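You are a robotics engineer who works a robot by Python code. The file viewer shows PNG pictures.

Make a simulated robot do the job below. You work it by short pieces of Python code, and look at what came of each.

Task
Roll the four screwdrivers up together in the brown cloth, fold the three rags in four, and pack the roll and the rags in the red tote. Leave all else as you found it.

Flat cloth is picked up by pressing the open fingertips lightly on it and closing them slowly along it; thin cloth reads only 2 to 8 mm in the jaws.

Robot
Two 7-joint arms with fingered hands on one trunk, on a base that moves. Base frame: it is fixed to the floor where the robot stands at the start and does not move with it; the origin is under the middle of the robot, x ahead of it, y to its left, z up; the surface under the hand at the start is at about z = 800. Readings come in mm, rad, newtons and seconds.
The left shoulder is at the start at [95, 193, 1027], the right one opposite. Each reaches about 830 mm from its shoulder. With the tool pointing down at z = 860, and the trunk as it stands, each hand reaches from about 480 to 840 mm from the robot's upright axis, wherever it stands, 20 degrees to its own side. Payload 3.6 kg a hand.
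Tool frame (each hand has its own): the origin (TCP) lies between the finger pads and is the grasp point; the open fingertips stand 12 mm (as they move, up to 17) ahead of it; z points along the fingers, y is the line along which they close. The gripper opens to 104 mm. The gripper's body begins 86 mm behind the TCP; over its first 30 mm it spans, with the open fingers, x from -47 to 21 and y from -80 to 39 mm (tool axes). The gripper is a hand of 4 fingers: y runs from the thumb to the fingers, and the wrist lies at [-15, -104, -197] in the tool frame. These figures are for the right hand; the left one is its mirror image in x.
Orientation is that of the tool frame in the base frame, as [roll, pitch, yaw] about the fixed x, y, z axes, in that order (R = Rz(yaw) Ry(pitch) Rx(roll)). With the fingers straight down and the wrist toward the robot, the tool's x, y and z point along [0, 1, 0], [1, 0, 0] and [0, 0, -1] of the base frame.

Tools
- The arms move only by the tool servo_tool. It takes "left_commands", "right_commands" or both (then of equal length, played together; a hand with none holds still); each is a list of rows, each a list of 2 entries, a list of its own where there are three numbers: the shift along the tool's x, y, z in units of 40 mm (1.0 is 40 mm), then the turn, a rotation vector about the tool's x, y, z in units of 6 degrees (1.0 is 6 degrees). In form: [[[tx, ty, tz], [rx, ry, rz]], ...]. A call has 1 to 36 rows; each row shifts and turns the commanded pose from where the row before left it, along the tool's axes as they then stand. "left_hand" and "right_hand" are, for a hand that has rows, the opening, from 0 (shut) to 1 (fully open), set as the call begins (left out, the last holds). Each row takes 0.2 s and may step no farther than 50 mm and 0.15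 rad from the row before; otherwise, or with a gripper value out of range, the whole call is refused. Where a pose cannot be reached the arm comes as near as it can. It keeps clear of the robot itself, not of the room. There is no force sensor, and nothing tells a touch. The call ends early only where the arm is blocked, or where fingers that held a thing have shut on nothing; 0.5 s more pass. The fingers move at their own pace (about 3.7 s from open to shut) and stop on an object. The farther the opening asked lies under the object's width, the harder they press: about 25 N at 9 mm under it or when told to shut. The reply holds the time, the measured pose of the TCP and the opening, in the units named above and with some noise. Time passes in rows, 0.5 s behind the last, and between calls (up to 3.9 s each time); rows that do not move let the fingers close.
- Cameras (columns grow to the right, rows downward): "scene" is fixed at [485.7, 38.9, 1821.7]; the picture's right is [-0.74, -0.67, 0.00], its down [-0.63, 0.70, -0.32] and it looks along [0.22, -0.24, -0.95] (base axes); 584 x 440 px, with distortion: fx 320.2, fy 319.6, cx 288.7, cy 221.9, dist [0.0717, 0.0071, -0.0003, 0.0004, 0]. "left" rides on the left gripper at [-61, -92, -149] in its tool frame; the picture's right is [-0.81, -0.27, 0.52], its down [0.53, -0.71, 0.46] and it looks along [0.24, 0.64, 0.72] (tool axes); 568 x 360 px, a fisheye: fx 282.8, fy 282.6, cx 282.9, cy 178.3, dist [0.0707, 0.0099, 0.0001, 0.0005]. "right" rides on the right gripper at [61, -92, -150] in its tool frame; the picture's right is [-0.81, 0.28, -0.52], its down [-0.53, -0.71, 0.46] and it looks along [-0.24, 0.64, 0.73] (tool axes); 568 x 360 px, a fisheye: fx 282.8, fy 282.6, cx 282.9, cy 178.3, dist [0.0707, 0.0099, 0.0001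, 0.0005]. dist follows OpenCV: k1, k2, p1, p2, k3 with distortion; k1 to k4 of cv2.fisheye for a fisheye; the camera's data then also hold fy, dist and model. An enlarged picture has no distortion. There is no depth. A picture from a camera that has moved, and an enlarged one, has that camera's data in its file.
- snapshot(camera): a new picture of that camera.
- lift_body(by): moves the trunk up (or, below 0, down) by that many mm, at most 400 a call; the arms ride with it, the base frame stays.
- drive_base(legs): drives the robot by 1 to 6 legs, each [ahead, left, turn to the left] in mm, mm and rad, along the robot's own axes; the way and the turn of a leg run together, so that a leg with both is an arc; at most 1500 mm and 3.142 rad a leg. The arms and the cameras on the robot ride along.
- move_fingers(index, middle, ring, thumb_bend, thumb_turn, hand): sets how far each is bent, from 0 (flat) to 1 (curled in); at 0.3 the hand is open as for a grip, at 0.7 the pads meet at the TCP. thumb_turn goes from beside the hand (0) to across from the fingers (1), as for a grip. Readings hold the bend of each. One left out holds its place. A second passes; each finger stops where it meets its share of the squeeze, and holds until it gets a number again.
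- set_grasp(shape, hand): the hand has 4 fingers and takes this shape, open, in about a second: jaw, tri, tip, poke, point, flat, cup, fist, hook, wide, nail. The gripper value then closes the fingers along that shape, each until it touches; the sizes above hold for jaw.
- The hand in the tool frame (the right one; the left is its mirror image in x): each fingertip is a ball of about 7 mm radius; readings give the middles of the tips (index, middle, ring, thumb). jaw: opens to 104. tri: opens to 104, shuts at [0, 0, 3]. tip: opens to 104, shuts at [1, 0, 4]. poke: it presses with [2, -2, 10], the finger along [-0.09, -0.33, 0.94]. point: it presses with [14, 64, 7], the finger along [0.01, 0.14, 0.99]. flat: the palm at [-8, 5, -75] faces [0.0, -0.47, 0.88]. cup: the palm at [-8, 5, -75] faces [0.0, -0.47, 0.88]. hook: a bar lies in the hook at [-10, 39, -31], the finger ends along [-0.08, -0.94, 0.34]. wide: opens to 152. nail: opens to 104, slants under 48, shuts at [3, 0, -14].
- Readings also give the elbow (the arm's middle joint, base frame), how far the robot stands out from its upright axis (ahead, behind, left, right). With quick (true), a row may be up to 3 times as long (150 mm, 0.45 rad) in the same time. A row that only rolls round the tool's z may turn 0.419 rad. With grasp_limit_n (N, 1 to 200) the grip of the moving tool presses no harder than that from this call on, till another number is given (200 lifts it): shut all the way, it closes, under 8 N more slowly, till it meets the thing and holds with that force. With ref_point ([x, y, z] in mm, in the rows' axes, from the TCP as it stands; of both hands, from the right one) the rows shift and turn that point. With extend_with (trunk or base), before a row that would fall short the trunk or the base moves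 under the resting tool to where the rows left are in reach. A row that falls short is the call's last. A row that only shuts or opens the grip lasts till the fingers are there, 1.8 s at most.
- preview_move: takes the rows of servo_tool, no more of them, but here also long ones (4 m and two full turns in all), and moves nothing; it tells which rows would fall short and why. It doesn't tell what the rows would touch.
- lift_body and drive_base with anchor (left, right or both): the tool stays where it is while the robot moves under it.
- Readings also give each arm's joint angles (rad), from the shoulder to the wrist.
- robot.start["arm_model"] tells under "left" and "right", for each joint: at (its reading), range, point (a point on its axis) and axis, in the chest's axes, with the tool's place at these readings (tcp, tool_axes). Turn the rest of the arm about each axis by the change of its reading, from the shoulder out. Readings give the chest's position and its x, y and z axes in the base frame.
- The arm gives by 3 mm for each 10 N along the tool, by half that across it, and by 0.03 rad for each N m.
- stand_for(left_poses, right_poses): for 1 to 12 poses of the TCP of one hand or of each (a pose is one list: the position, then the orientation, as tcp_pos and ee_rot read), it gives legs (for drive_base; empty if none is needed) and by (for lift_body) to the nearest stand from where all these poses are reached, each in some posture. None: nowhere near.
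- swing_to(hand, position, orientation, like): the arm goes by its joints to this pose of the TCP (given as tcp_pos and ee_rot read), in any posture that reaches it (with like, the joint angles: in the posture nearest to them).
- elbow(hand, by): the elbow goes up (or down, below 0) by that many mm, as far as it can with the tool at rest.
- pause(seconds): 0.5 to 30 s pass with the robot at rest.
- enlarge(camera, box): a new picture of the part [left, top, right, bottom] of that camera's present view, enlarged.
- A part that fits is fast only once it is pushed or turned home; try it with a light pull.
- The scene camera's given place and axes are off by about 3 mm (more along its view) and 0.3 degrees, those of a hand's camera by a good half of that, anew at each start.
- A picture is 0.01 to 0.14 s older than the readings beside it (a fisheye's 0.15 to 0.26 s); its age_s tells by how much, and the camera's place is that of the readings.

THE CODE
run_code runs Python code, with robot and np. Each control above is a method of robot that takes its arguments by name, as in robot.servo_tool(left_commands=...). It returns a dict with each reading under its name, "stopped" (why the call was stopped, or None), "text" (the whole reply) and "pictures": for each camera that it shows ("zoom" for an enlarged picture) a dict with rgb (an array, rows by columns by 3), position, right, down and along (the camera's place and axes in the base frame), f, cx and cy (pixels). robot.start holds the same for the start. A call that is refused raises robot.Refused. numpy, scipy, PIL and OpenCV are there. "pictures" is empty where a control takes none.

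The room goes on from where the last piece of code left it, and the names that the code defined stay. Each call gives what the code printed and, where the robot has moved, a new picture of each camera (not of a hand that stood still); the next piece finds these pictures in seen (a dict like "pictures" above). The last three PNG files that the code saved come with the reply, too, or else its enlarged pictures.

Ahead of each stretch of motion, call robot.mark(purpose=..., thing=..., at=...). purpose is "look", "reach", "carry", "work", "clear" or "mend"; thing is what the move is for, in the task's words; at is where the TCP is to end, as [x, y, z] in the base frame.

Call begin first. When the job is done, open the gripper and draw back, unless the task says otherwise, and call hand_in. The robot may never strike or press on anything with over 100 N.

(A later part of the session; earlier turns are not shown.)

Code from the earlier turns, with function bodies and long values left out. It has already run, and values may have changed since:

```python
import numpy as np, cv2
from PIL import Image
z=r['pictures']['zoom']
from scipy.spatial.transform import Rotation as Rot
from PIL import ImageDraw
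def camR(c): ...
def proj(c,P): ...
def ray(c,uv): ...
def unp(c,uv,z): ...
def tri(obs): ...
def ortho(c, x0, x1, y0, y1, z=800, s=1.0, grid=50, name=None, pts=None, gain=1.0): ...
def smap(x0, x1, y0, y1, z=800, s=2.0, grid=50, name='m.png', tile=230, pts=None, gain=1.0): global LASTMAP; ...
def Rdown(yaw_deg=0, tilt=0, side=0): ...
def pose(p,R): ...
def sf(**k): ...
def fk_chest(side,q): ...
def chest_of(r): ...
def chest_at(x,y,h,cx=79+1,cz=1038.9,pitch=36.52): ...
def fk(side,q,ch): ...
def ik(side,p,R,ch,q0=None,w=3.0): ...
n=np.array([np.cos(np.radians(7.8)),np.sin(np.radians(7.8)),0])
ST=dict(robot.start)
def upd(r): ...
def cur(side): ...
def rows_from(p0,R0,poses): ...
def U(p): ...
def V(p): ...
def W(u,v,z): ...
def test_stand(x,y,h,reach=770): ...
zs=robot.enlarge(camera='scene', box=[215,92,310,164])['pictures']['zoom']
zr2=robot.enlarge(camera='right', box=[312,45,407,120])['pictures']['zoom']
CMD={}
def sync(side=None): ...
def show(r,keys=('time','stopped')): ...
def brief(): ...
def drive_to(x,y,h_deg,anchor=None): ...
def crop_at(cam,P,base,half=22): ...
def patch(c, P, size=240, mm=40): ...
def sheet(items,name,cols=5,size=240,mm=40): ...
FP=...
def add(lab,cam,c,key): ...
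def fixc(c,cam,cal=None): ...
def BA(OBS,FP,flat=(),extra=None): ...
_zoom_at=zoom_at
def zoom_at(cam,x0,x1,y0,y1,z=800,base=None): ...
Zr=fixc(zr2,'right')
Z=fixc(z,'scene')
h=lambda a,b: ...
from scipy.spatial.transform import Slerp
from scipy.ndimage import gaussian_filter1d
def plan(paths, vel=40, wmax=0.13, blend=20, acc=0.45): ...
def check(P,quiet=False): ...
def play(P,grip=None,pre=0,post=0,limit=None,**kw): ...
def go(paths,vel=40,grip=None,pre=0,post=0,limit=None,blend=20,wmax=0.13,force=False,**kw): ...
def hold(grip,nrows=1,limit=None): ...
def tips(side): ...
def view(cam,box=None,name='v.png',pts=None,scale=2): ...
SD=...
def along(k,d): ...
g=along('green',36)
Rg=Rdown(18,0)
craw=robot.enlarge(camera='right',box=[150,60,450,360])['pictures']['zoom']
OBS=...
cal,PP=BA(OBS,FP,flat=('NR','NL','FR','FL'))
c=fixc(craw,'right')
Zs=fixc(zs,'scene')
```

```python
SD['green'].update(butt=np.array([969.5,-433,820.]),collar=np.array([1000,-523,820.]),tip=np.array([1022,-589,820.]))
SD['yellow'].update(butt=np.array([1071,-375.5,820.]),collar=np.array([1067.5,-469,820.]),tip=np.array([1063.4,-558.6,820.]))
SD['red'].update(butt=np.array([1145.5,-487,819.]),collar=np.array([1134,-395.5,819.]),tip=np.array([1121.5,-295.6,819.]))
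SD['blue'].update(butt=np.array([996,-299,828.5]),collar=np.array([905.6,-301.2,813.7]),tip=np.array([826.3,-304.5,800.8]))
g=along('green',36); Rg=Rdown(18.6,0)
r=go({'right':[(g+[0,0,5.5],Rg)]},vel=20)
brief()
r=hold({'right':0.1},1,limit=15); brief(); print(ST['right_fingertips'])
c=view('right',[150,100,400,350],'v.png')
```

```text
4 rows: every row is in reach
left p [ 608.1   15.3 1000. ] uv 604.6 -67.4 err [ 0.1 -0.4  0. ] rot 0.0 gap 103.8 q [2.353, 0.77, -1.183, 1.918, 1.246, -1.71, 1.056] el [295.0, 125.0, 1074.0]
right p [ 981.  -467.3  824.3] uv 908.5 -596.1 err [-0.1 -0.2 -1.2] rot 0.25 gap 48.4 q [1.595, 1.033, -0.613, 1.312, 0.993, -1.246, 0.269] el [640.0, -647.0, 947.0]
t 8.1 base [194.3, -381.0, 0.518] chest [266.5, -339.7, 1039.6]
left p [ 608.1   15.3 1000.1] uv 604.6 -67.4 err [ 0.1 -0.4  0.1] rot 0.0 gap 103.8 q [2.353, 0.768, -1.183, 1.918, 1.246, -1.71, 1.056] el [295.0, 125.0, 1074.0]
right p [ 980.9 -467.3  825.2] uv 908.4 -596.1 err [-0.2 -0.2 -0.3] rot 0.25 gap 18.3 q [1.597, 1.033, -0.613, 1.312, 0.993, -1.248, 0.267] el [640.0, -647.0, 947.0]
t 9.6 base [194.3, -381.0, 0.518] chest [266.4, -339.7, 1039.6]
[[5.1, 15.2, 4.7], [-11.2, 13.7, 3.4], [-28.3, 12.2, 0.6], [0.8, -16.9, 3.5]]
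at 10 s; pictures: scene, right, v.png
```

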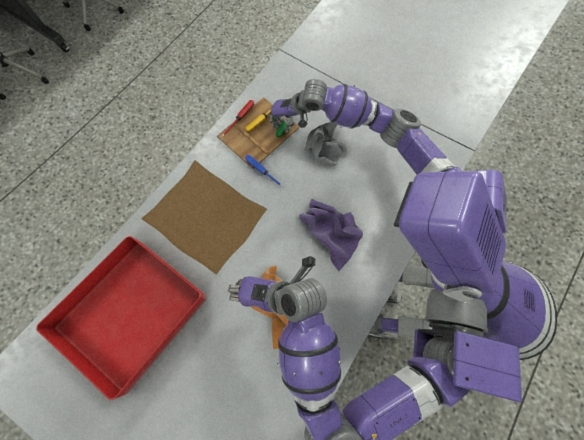

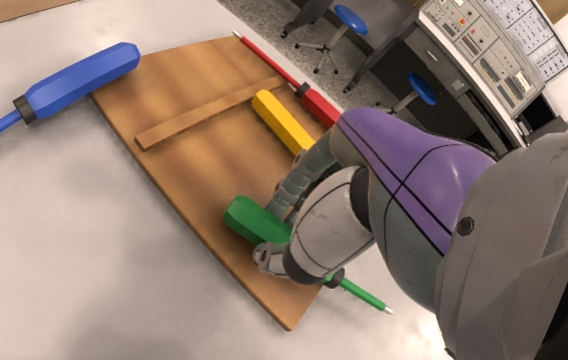

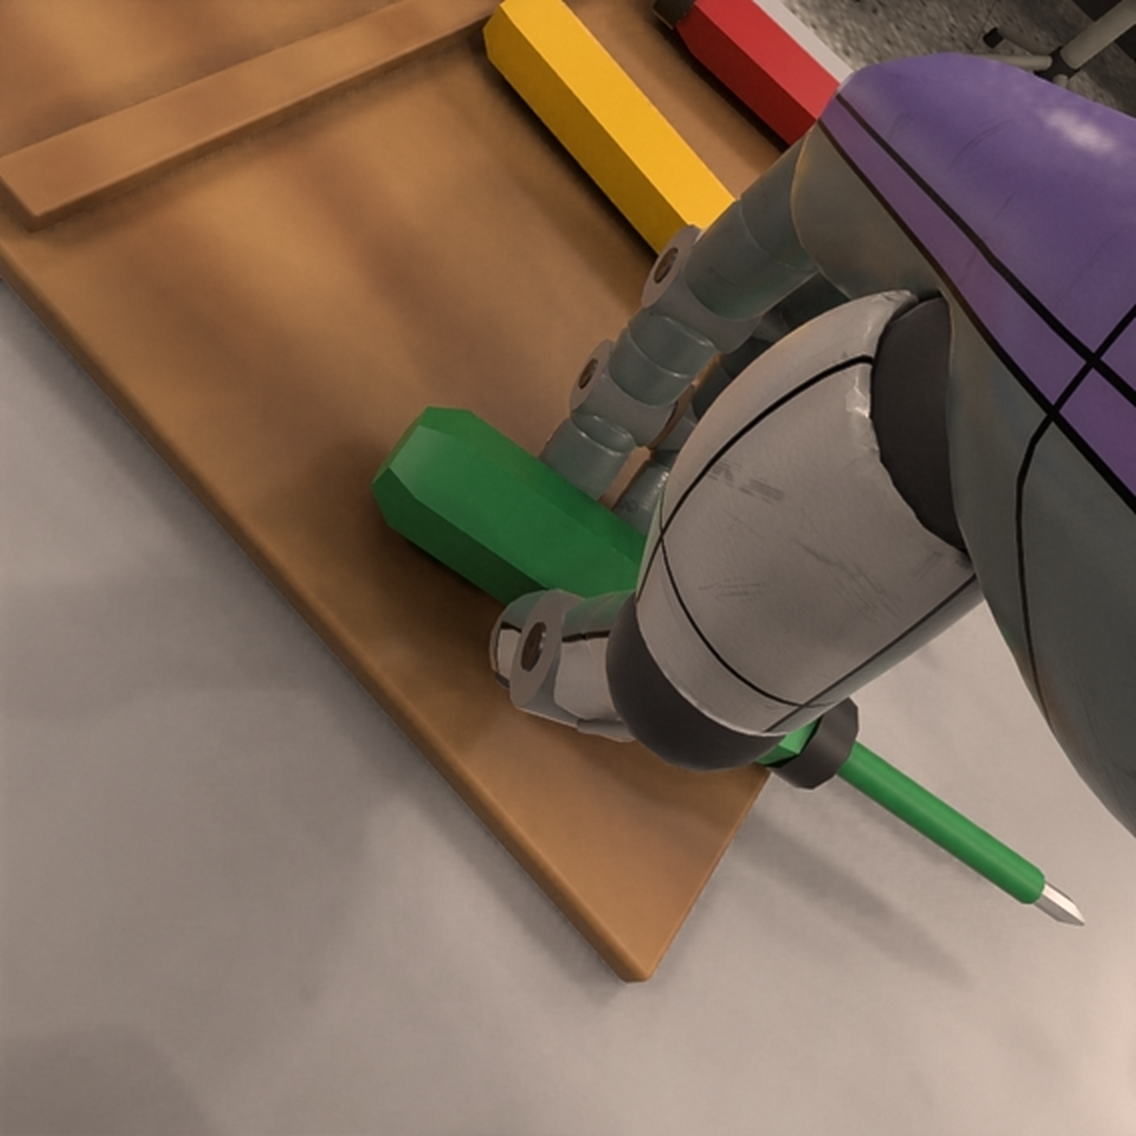

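```python
pt,pb=unp(c,h(1084,924),820.5),unp(c,h(398,462),820.5); pc=unp(c,h(815,745),820.5)
p,R=cur('right'); print('tip',R.T@(pt-p),'collar',R.T@(pc-p),'butt',R.T@(pb-p))
VC=-182
targets={'blue':(along('blue',58)+[0,0,5],Rdown(92,0)),'yel':(along('yellow',38)+[0,0,5],Rdown(-2.5,0)),'red':(along('red',55)+[0,0,8],Rdown(7,14)),
 'plG':(W(925,VC+63,818),Rdown(7.8,0)),'plB':(W(905,VC-45,820),Rdown(7.8,20)),'plR':(W(868,VC-45,820),Rdown(7.8,20)),'redup':(along('red',55)+[-12,0,60],Rdown(7,14))}
for hh,u0 in ((50,125),(60,125)):
    for v0 in (-380,-410,-440,-470):
        o=W(u0,v0,0); ch=chest_at(o[0],o[1],hh); out=[]
        for k,(p,R) in targets.items():
            q,e=ik('right',np.array(p,float),R,ch,ST['right_joint angles'],w=1); out.append(f"{k}:{e:.0f}/{q[3]:.2f}")
        print(hh,u0,v0,' '.join(out))
```

```text
tip [-124.43644538  -13.3914913     4.4298138 ] collar [-56.05964758  -9.20631792   4.57323329] butt [34.24091031 -2.82350236  4.76400049]
50 125 -380 blue:0/0.83 yel:0/0.75 red:7/0.20 plG:0/0.58 plB:0/1.55 plR:0/1.71 redup:0/0.43
50 125 -410 blue:0/0.86 yel:0/0.79 red:2/0.20 plG:4/0.20 plB:0/1.47 plR:0/1.63 redup:0/0.56
50 125 -440 blue:0/0.87 yel:0/0.82 red:0/0.37 plG:17/0.20 plB:0/1.38 plR:0/1.55 redup:0/0.64
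50 125 -470 blue:0/0.87 yel:0/0.83 red:0/0.46 plG:30/0.19 plB:0/1.27 plR:0/1.45 redup:0/0.68
60 125 -380 blue:0/0.88 yel:0/0.79 red:6/0.20 plG:0/0.92 plB:0/1.67 plR:0/1.83 redup:0/0.45
60 125 -410 blue:0/0.92 yel:0/0.85 red:0/0.28 plG:0/0.75 plB:0/1.61 plR:0/1.77 redup:0/0.61
60 125 -440 blue:0/0.95 yel:0/0.89 red:0/0.49 plG:0/0.48 plB:0/1.53 plR:0/1.69 redup:0/0.70
60 125 -470 blue:0/0.97 yel:0/0.92 red:0/0.59 plG:8/0.20 plB:0/1.45 plR:0/1.61 redup:0/0.77
at 10 s; pictures: none, as the robot has not moved
```

```python
robot.mark(purpose='carry',thing='green screwdriver',at=list(W(925,VC+63,819)))
p,R=CMD['right']
r=go({'right':[(p+[0,0,25],R),(p+[-8,12,65],Rdown(2,0))]},vel=[15,25]); brief()
o=W(126,-435,0)
r=drive_to(o[0],o[1],60); brief(); print(U(ST['robot x, y, heading']),V(ST['robot x, y, heading']),ST['right_fingertips'])
smap(750,1150,-420,120,802,2,50,'m1.png')
```

```text
5 rows: every row is in reach
left p [ 608.2   15.2 1000.1] uv 604.6 -67.5 err [ 0.2 -0.5  0.1] rot 0.0 gap 103.8 q [2.353, 0.768, -1.185, 1.916, 1.246, -1.71, 1.056] el [295.0, 125.0, 1074.0]
right p [ 973.  -456.   890.3] uv 902.1 -583.8 err [-0.1 -0.9 -0.2] rot 0.47 gap 18.0 q [1.756, 0.976, -0.637, 1.389, 0.799, -1.525, 0.602] el [656.0, -626.0, 966.0]
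t 11.1 base [194.3, -381.0, 0.518] chest [266.5, -339.8, 1039.6]
leg [[-30.936 -16.145   0.529]]
stopped: None wall 2.1
left p [ 339.7  136.2 1000.1] uv 355.0 88.8 err [0. 0. 0.] rot 0.0 gap 103.8 q [2.353, 0.77, -1.183, 1.918, 1.246, -1.71, 1.056] el [14.0, 72.0, 1074.0]
right p [893.6 -83.3 890.5] uv 874.0 -203.8 err [0. 0. 0.] rot 0.0 gap 17.7 q [1.751, 0.979, -0.634, 1.396, 0.799, -1.518, 0.604] el [707.0, -393.0, 966.0]
t 13.3 base [188.7, -414.3, 1.05] chest [226.4, -343.3, 1039.6]
130.7271558374291 -436.07635882567234 [[5.1, 15.2, 4.7], [-11.2, 13.7, 3.4], [-27.2, 12.2, 1.4], [-0.1, -16.3, 2.7]]
at 13 s; pictures: scene, right, left, m1.png
```

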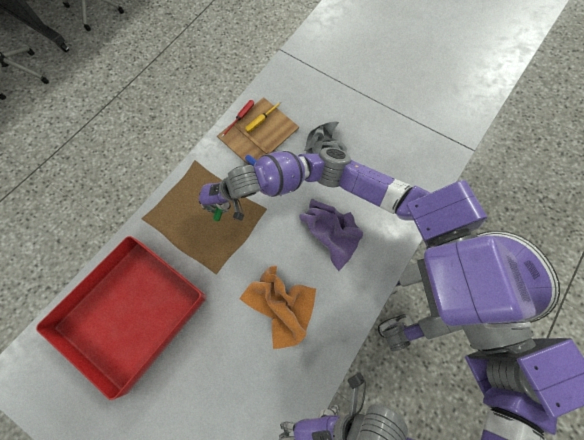

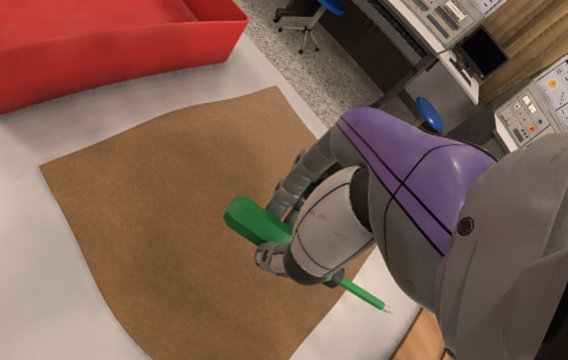

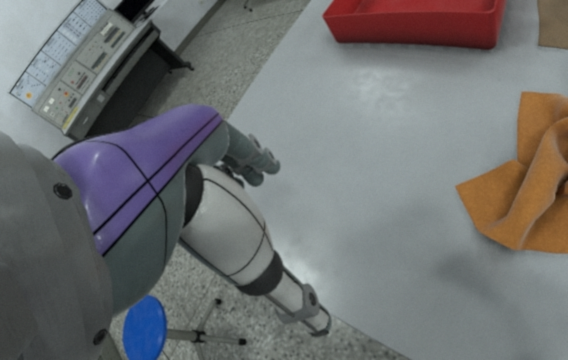

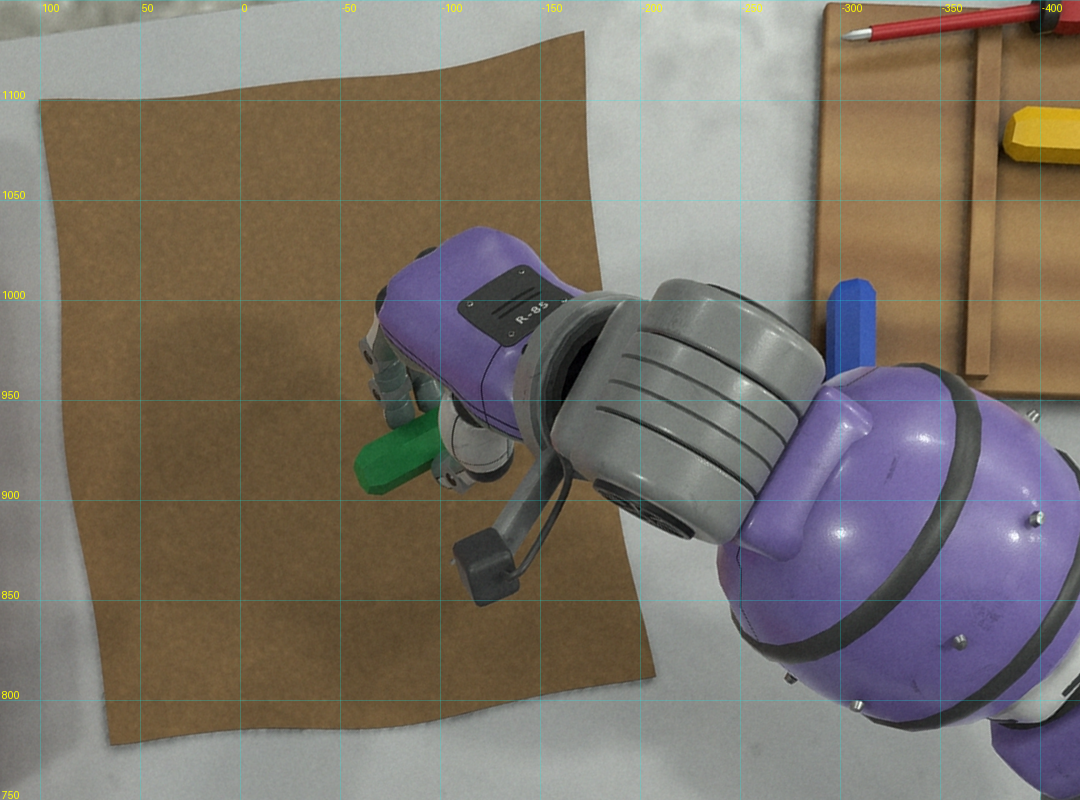

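```python
L=fixc(seen['left'],'left')
print('stool base',unp(L,(200,337),60).round(),'feet',unp(L,(218,302),20).round(),unp(L,(243,343),20).round(),'seat',[unp(L,(146,328),zz).round() for zz in(450,550,650)])
s1=view('scene',[195,190,245,240],'z1.png',scale=1.5); r1=view('right',[200,170,400,330],'z2.png',scale=1.5)
```

```text
stool base [-415.  887.   60.] feet [-226.  958.   20.] [-261.  688.   20.] seat [array([-345.,  827.,  450.]), array([-246.,  713.,  550.]), array([-147.,  598.,  650.])]
at 13 s; pictures: z1.png, z2.png
```

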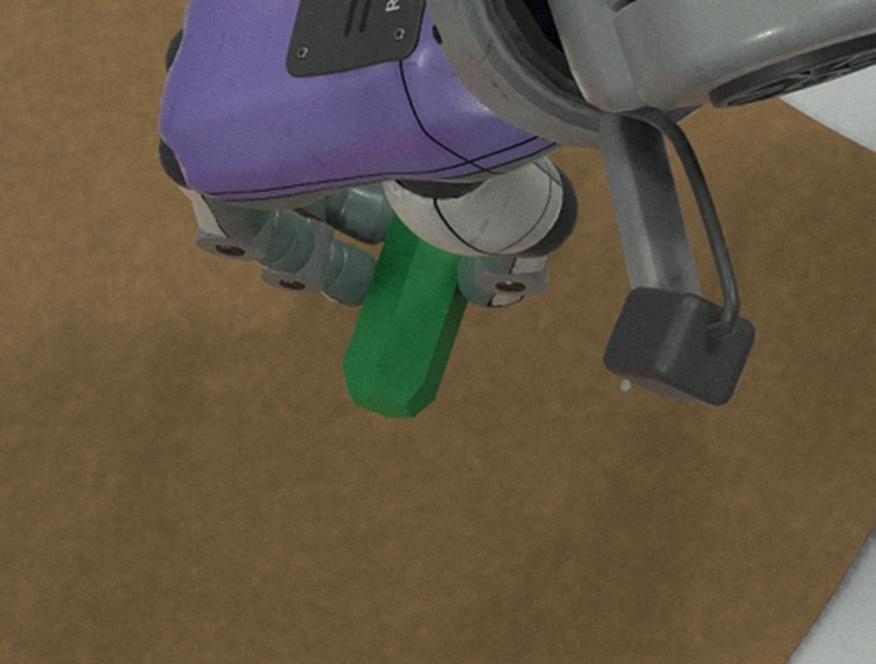

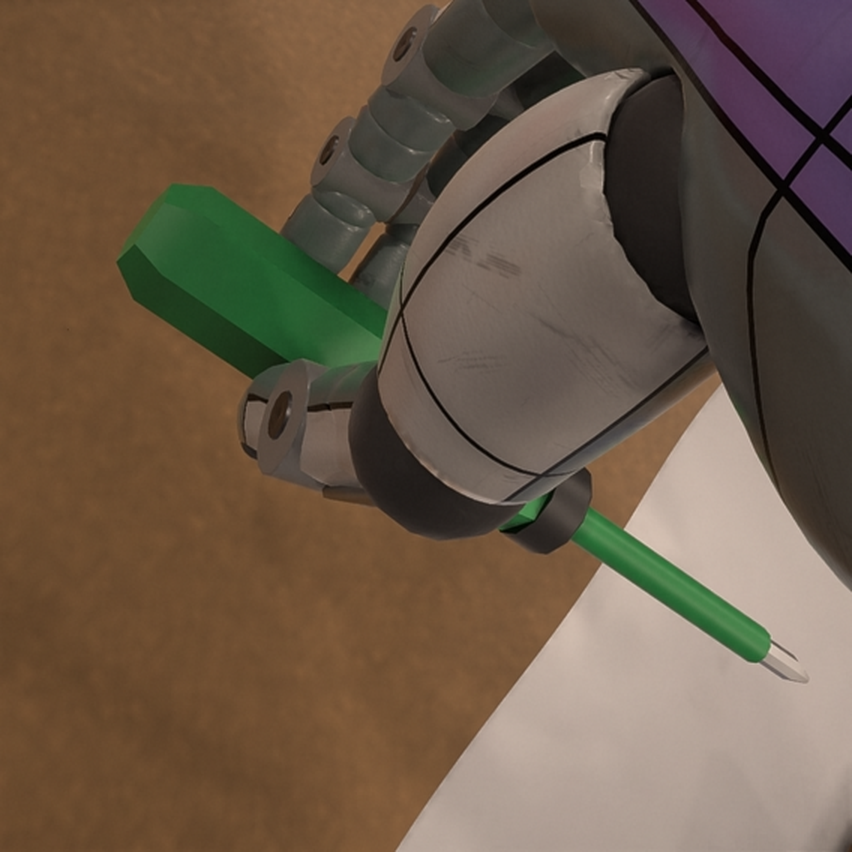

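```python
pg=W(925,VC+62,819); Rp=Rdown(10.8,0)
r=go({'right':[(pg+[-4,-3,30],Rp),(pg,Rp)]},vel=[30,10]); brief()
robot.mark(purpose='clear',thing='green screwdriver',at=list(pg+[0,0,60]))
r=hold({'right':0.45},1); brief()
view('right',[150,100,450,360],'v.png',scale=1.5)
```

```text
8 rows: every row is in reach
left p [ 339.6  136.2 1000.1] uv 354.9 88.9 err [-0.1  0.   0. ] rot 0.0 gap 103.8 q [2.353, 0.768, -1.183, 1.918, 1.246, -1.71, 1.056] el [14.0, 71.0, 1074.0]
right p [932.3   7.1 818.3] uv 924.6 -119.5 err [-0.4  0.5 -0.7] rot 0.26 gap 17.7 q [1.944, 0.543, -0.768, 0.672, 0.421, -1.326, 0.838] el [662.0, -258.0, 976.0]
t 15.4 base [188.7, -414.3, 1.05] chest [226.5, -343.3, 1039.6]
left p [ 339.6  136.2 1000.1] uv 354.9 88.9 err [-0.1  0.   0. ] rot 0.0 gap 103.8 q [2.353, 0.77, -1.183, 1.918, 1.246, -1.71, 1.056] el [14.0, 71.0, 1074.0]
right p [932.7   6.7 818.7] uv 925.0 -119.9 err [-0.   0.1 -0.3] rot 0.35 gap 45.2 q [1.944, 0.543, -0.768, 0.672, 0.422, -1.326, 0.838] el [662.0, -259.0, 976.0]
t 16.9 base [188.7, -414.3, 1.05] chest [226.4, -343.3, 1039.6]
at 17 s; pictures: scene, right, v.png
```

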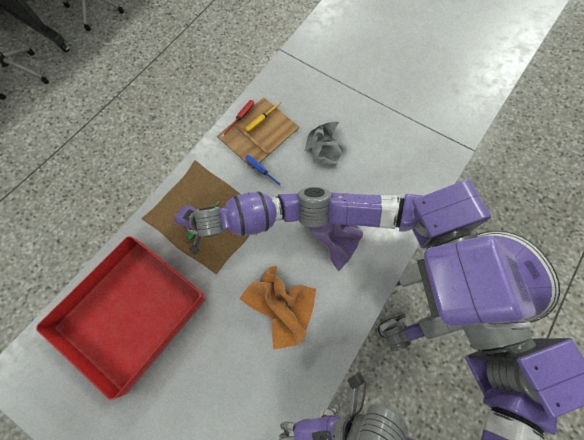

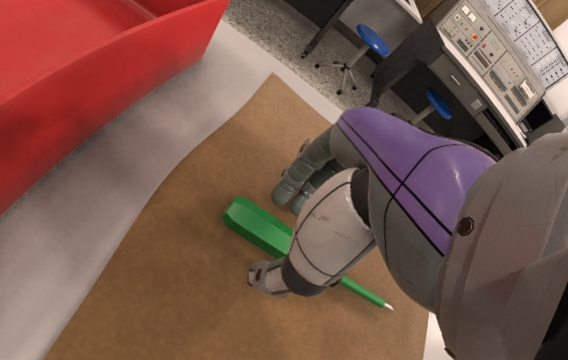

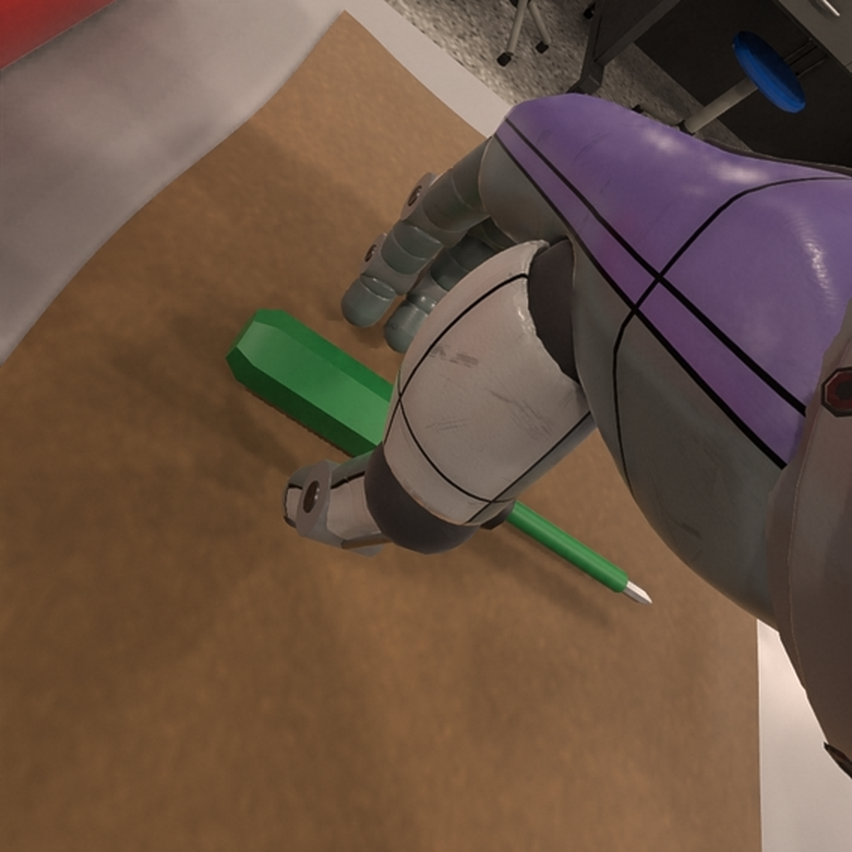

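```python
p,R=CMD['right']
Rb=Rdown(91.9,0,-9.3); gb=along('blue',56)-Rb[:,2]*5
print(gb,Rb[:,0])
robot.mark(purpose='reach',thing='blue screwdriver',at=list(gb))
r=go({'right':[(p+[0,-4,50],R),((p+gb)/2+[-10,0,75],Rdown(50,0,-5)),(gb-Rb[:,2]*50,Rb),(gb,Rb)]},vel=[25,42,42,14],blend=25); brief()
c=view('right',[100,100,450,360],'v.png',[SD['blue'][j] for j in('butt','collar','tip')],scale=1.5)
smap(850,1000,-220,100,812,3,50,'m1.png')
```

```text
[ 939.9440884  -300.37132919  824.3891969 ] [-0.98631316 -0.03271938 -0.16160382]
17 rows: every row is in reach
left p [ 339.6  136.2 1000.1] uv 354.9 88.9 err [-0.1  0.   0. ] rot 0.0 gap 103.8 q [2.351, 0.77, -1.185, 1.918, 1.244, -1.709, 1.056] el [14.0, 71.0, 1074.0]
right p [ 939.7 -300.1  823.9] uv 890.3 -424.9 err [-0.2  0.3 -0.5] rot 0.27 gap 45.2 q [1.215, 1.62, -0.668, 1.222, 2.138, -1.028, -1.147] el [683.0, -562.0, 1039.0]
t 20.7 base [188.7, -414.3, 1.05] chest [226.4, -343.5, 1040.5]
at 21 s; pictures: scene, right, v.png, m1.png
```

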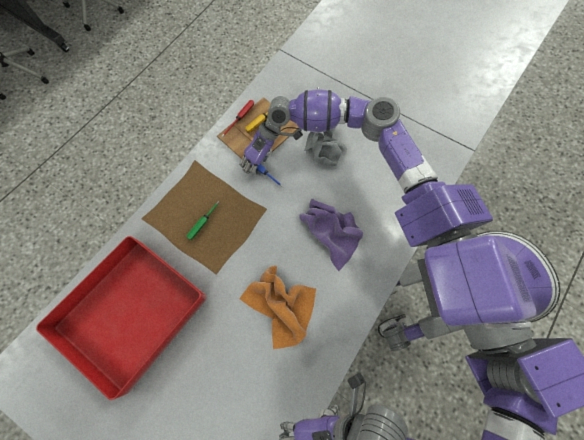

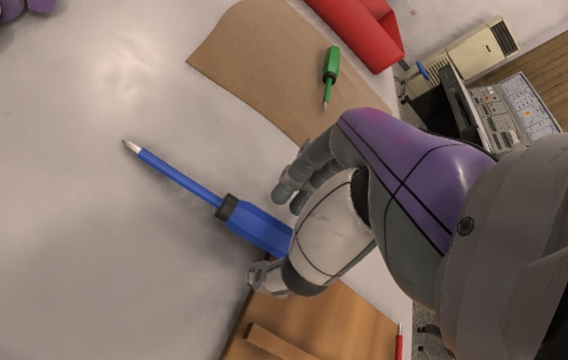

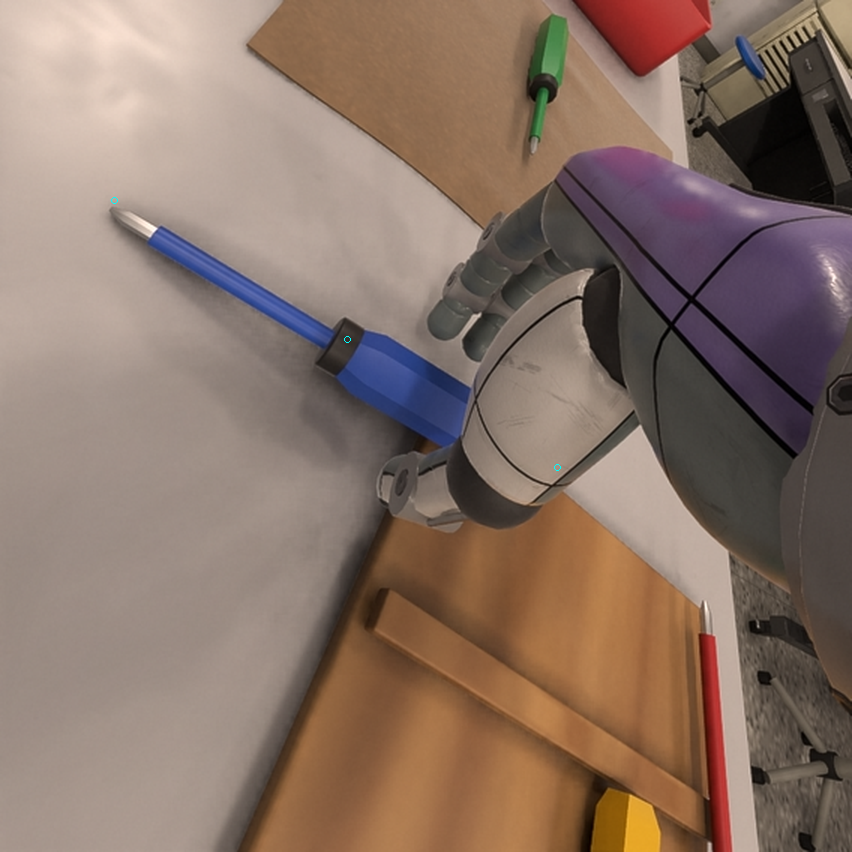

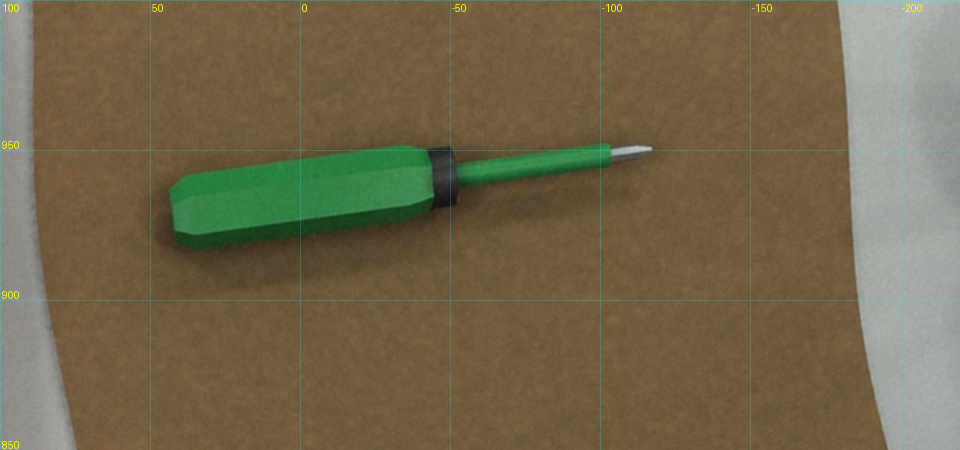

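```python
r=hold({'right':0.1},1,limit=15); print(ST['right_finger_gap'],ST['right_fingertips'])
p,R=CMD['right']
Rp=Rdown(9,25); pb=W(906,-225,821.5)
robot.mark(purpose='carry',thing='blue screwdriver',at=list(pb))
r=go({'right':[(p+[0,0,45],R),((p+pb)/2+[-10,0,68],Rdown(50,10,-4)),(pb+[-8,-2,35],Rp)]},vel=[18,40,35],blend=25); brief(); print(ST['right_fingertips'])
c=view('right',[80,80,400,340],'z2.png',scale=1.5)
s1=view('scene',[180,180,250,250],'z1.png',scale=1.5)
```

```text
20.0 [[6.4, 16.0, 3.8], [-11.2, 15.7, 2.7], [-27.7, 12.0, 0.0], [0.8, -16.3, 1.6]]
15 rows: every row is in reach
left p [ 339.6  136.5 1000. ] uv 355.0 89.1 err [-0.1  0.3 -0.1] rot 0.11 gap 103.8 q [2.353, 0.77, -1.185, 1.918, 1.244, -1.709, 1.056] el [14.0, 71.0, 1074.0]
right p [ 919.7 -101.4  856.8] uv 897.4 -225.3 err [-0.5  0.6  0.3] rot 0.07 gap 17.1 q [1.424, 0.977, -0.583, 1.674, 0.147, -1.504, 1.176] el [693.0, -418.0, 913.0]
t 25.2 base [188.7, -414.3, 1.05] chest [226.4, -343.2, 1040.2]
[[5.8, 15.2, 3.6], [-11.3, 15.8, 4.5], [-26.0, 13.6, -0.3], [-0.7, -17.9, 3.8]]
at 25 s; pictures: scene, right, z2.png, z1.png
```

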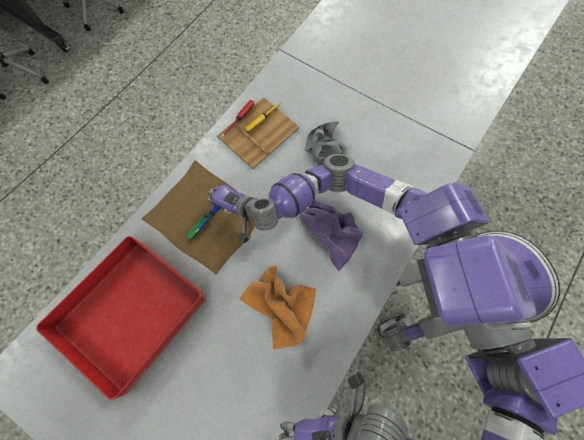

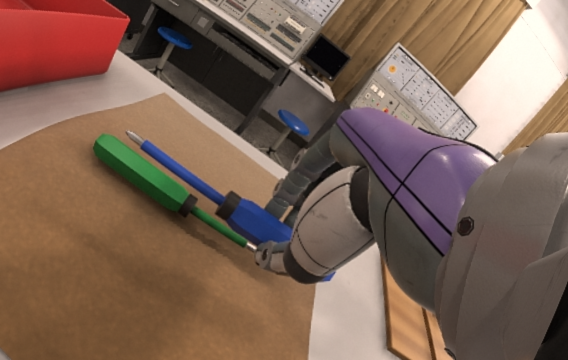

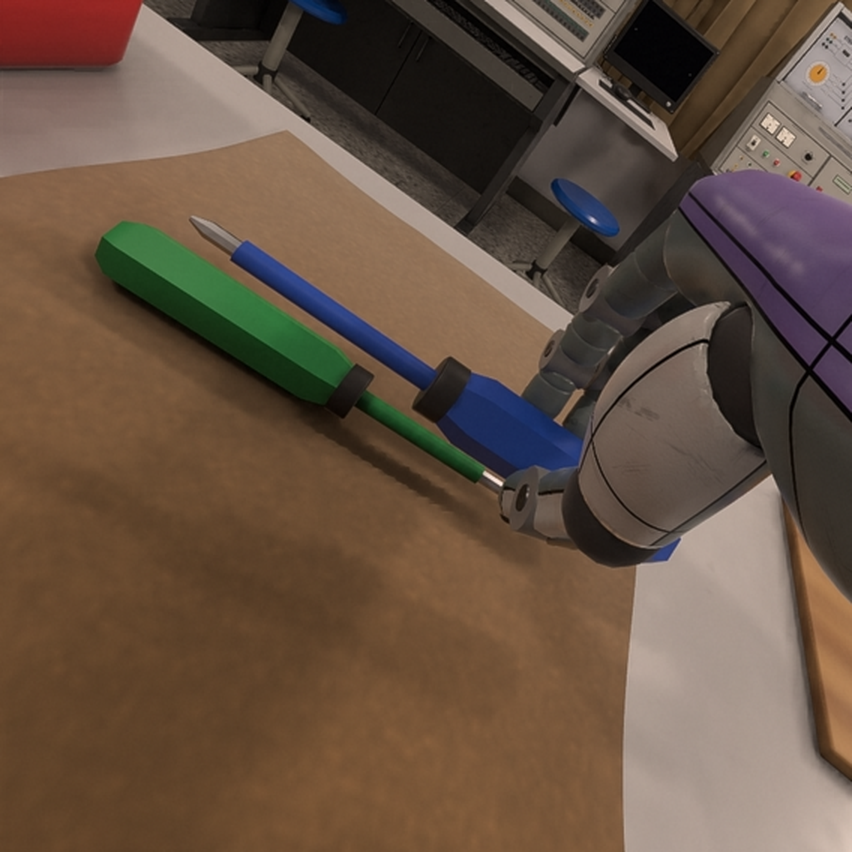

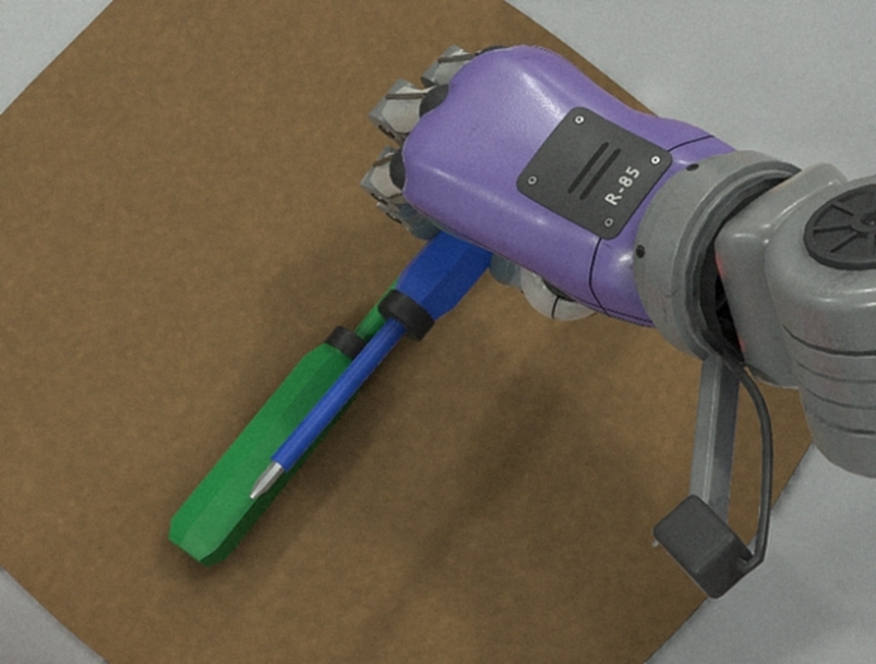

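```python
h15=lambda a,b:((a+0.5)/1.5-0.5,(b+0.5)/1.5-0.5)
def uvz(p): return np.array([U(p),V(p),p[2]]).round(1)
p,R=cur('right')
for nm,a,b in(('tip',(251,497),(191,217)),('collar',(407,314),(442,388)),('green collar',(345,342),(350,390)),('green butt',(183,550),(110,245))):
    P_,e=tri([(s1,h15(*a)),(c,h15(*b))]); print(nm,uvz(P_),e,(R.T@(P_-p)).round(1))
```

```text
tip [ 901.6 -108.2  855.2] [0.1, 0.1] [117.    5.3   4.2]
collar [ 901.5 -189.5  850.5] [0.1, 0.1] [35.7  1.7  7.8]
green collar [ 927.9 -171.2  813.3] [3.8, 3.8] [53.4 10.2 52.8]
green butt [924.3 -82.6 816.9] [1.1, 1.1] [142.1  10.2  48.8]
at 25 s; pictures: none, as the robot has not moved
```

```python
def rotu(deg): return Rot.from_rotvec(n*np.radians(deg)).as_matrix()
Rp2=rotu(-3.3)@Rp; print(Rp2[:,0])
pb=W(904.5,-224,823)
r=go({'right':[(pb+[-2,0,12],Rp2),(pb,Rp2)]},vel=[15,8],blend=8); brief()
robot.mark(purpose='clear',thing='blue screwdriver',at=list(pb+[-20,0,50]))
r=hold({'right':0.31},1); brief()
c=view('right',[80,80,400,340],'z2.png',scale=1.5)
s1=view('scene',[180,180,250,250],'z1.png',scale=1.5)
```

```text
[-0.15620947  0.98604586 -0.0575514 ]
4 rows: every row is in reach
left p [ 339.6  136.3 1000. ] uv 355.0 88.9 err [-0.1  0.1 -0.1] rot 0.0 gap 103.8 q [2.351, 0.77, -1.185, 1.918, 1.246, -1.709, 1.056] el [14.0, 71.0, 1074.0]
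right p [926.2 -98.4 822.5] uv 904.3 -223.2 err [-0.3  0.8 -0.5] rot 0.2 gap 17.1 q [1.403, 0.937, -0.618, 1.595, 0.094, -1.463, 1.168] el [688.0, -410.0, 902.0]
t 26.4 base [188.7, -414.3, 1.05] chest [226.4, -343.4, 1040.2]
left p [ 339.6  136.2 1000.1] uv 354.9 88.9 err [-0.1  0.   0. ] rot 0.0 gap 103.8 q [2.351, 0.77, -1.185, 1.918, 1.246, -1.709, 1.056] el [14.0, 71.0, 1074.0]
right p [926.4 -98.7 823.2] uv 904.4 -223.5 err [-0.1  0.5  0.2] rot 0.23 gap 32.2 q [1.403, 0.937, -0.618, 1.595, 0.094, -1.463, 1.168] el [688.0, -410.0, 902.0]
t 27.6 base [188.7, -414.3, 1.05] chest [226.4, -343.5, 1040.2]
at 28 s; pictures: scene, right, z2.png, z1.png
```

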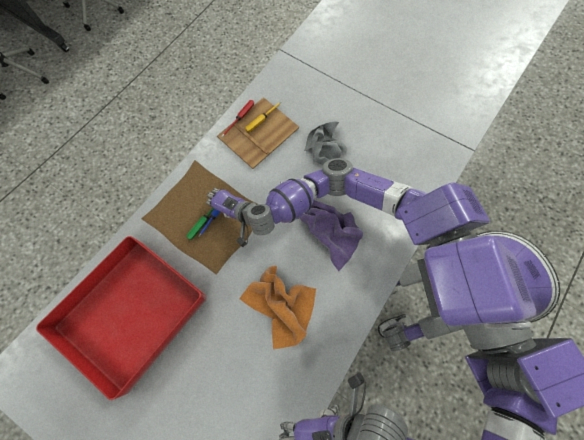

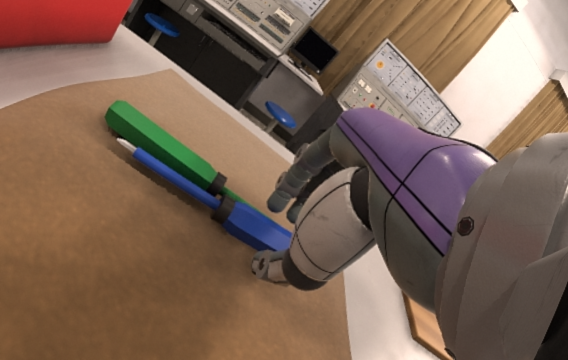

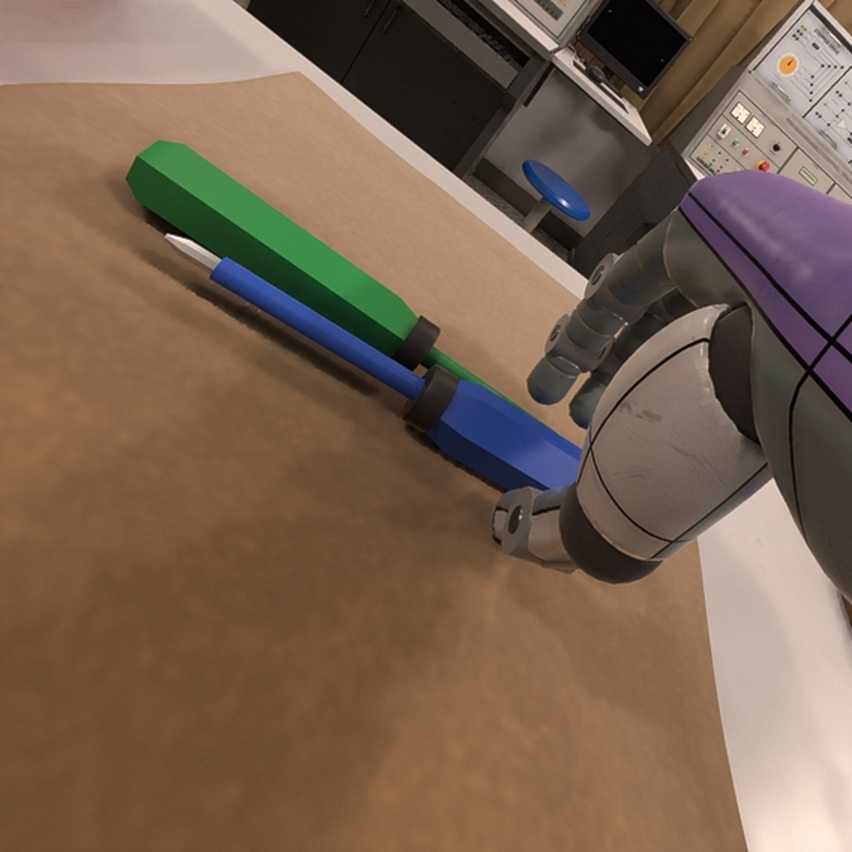

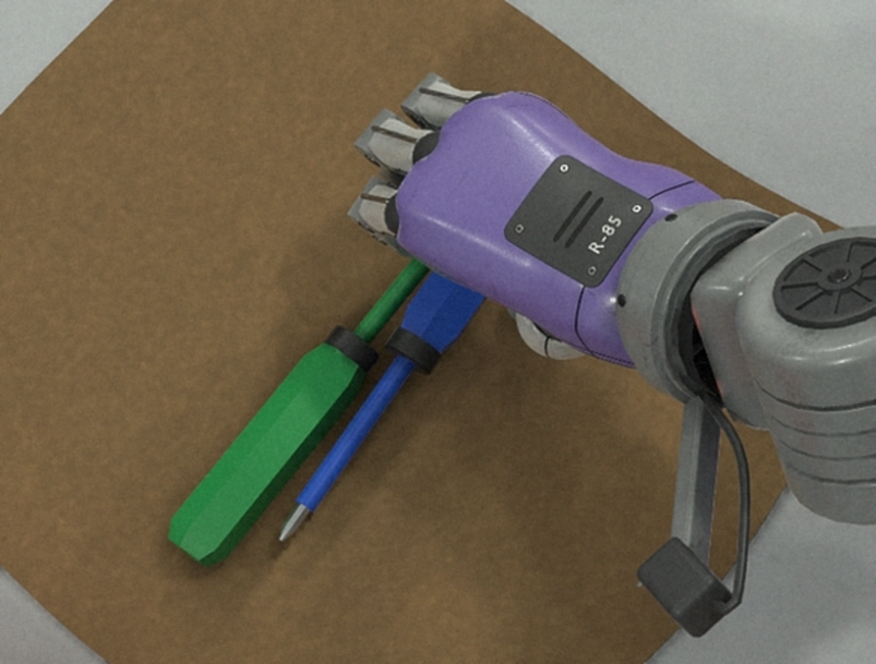

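```python
p,R=CMD['right']
Ry=Rdown(-2.2,0); gy=along('yellow',38)+[0,0,5]
robot.mark(purpose='reach',thing='yellow screwdriver',at=list(gy))
P=plan({'right':[(p-R[:,2]*45,R),((p+gy)/2+[-25,0,75],Rdown(3,10)),(gy+[-3,0,48],Ry),(gy,Ry)]},vel=[16,42,42,14],blend=25); check(P)
play({'right':P['right'][:3]}) if False else None
r=play(P,grip={'right':0.42}); brief()
c=view('right',[100,60,450,360],'v.png',[SD[k][j] for k in('yellow','red') for j in('butt','collar','tip')],scale=1.5)
smap(850,1000,-220,100,812,3,50,'m1.png')
```

```text
16 rows: every row is in reach
left p [ 339.6  136.2 1000.2] uv 354.9 88.9 err [-0.1  0.   0.1] rot 0.0 gap 103.8 q [2.354, 0.768, -1.183, 1.916, 1.246, -1.71, 1.056] el [14.0, 71.0, 1074.0]
right p [1069.4 -413.3  825. ] uv 1003.4 -554.6 err [-0.2  0.2  0. ] rot 0.25 gap 43.8 q [1.189, 1.398, -0.269, 0.932, 0.958, -1.143, 0.546] el [695.0, -528.0, 990.0]
t 31.3 base [188.7, -414.3, 1.05] chest [226.5, -343.3, 1039.2]
at 31 s; pictures: scene, right, v.png, m1.png
```

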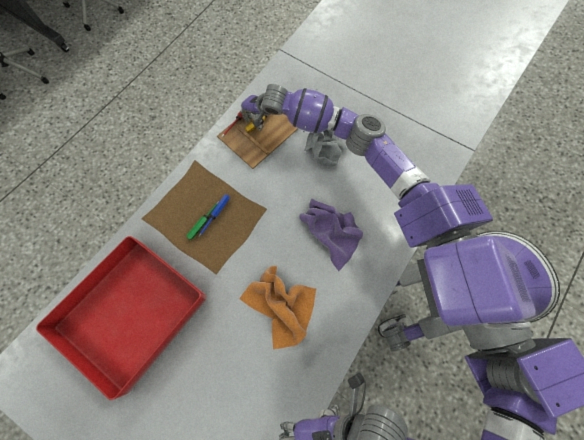

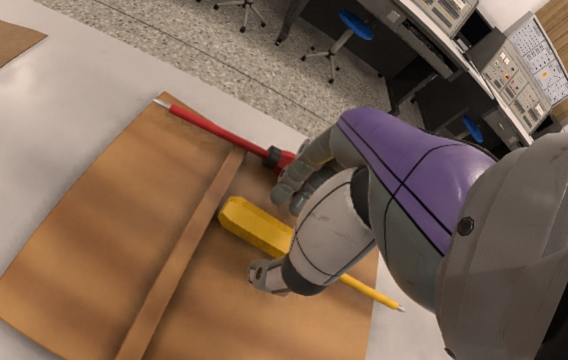

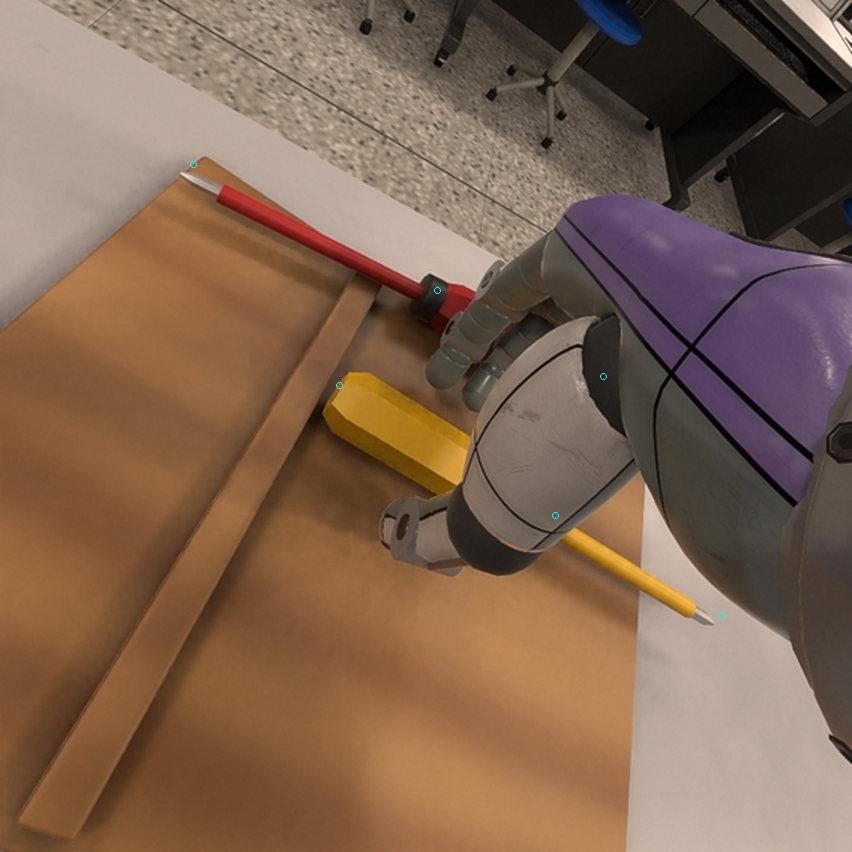

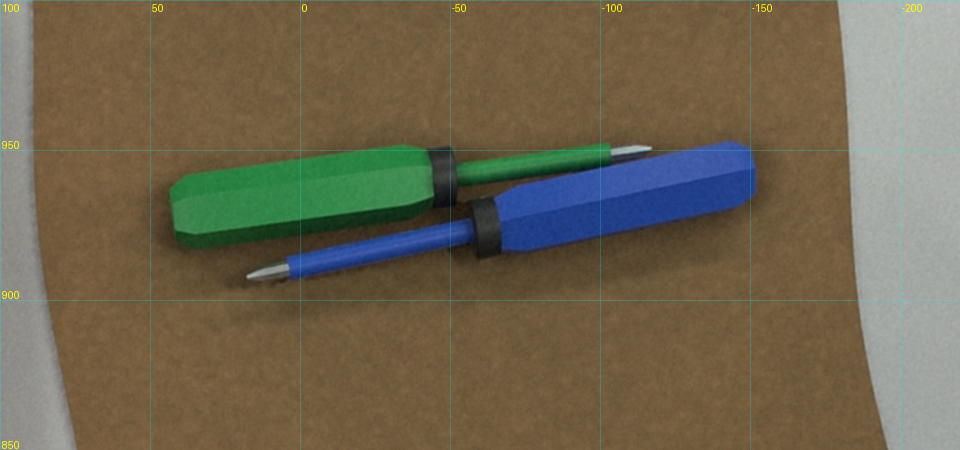

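```python
_fixc=fixc
def fixc(c,cam,cal=None):
    c=c.get('raw',c); d=_fixc(c,cam,cal); d['raw']=c; return d
craw=robot.enlarge(camera='right',box=[100,60,450,360])['pictures']['zoom']
FP.update(btn=[955,-357,812])
OBS+=[('rt','right',craw,h15(180,174)),('yt','right',craw,h15(714,624)),('bFL','right',craw,h15(205,156)),('rc','right',craw,h15(431,298)),
      ('btn','right',craw,h15(19,823)),('btn','scene',zs,h(633,750)),('btn','right',zr2,h(392,724))]
cal,PP=BA(OBS,FP,flat=('NR','NL','FR','FL'))
CAL=cal
Zs=fixc(zs,'scene')
for nm,uv in(('y collar',(611,285)),('y butt',(392,470)),('r butt',(464,116)),('r collar',(288,318))): print(nm,unp(Zs,h(*uv),820).round(1))
```

```text
rms 0.5697621645468227 flat z 802.2291725432999 +- 1.9309487798665481
FL [1098.   102.1  801.9]
FR [1132.  -168.8  801.9]
NL [777.6  66.3 802.5]
NR [ 811.4 -204.4  802.6]
bFL [1146.5 -288.8  804.8]
bNR [ 949. -519.  805.]
bt [ 826.6 -300.2  801.2]
btn [ 958.2 -354.3  809.3]
gt [1019.6 -579.7  824.7]
orFL [670.   69.7 803.9]
orR [ 515.3 -112.6  805.3]
puNL [ 496.3 -199.8  806.1]
puR [ 592.9 -373.5  830. ]
rc [1134.6 -391.6  817.8]
rt [1120.7 -291.6  818.1]
yt [1063.6 -552.9  818.2]
[[-1.3 -0.3  3.6 -4.7  4.9  1.1]
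 [ 0.5  0.2  2.2  1.4  0.3  0.8]
 [-0.9 -3.4 -1.1  0.9  2.7  2.6]]
y collar [1068.3 -463.2  820. ]
y butt [1071.4 -372.4  820. ]
r butt [1144.4 -477.9  820. ]
r collar [1132.3 -389.7  820. ]
at 31 s; pictures: 202_zoom.png
```

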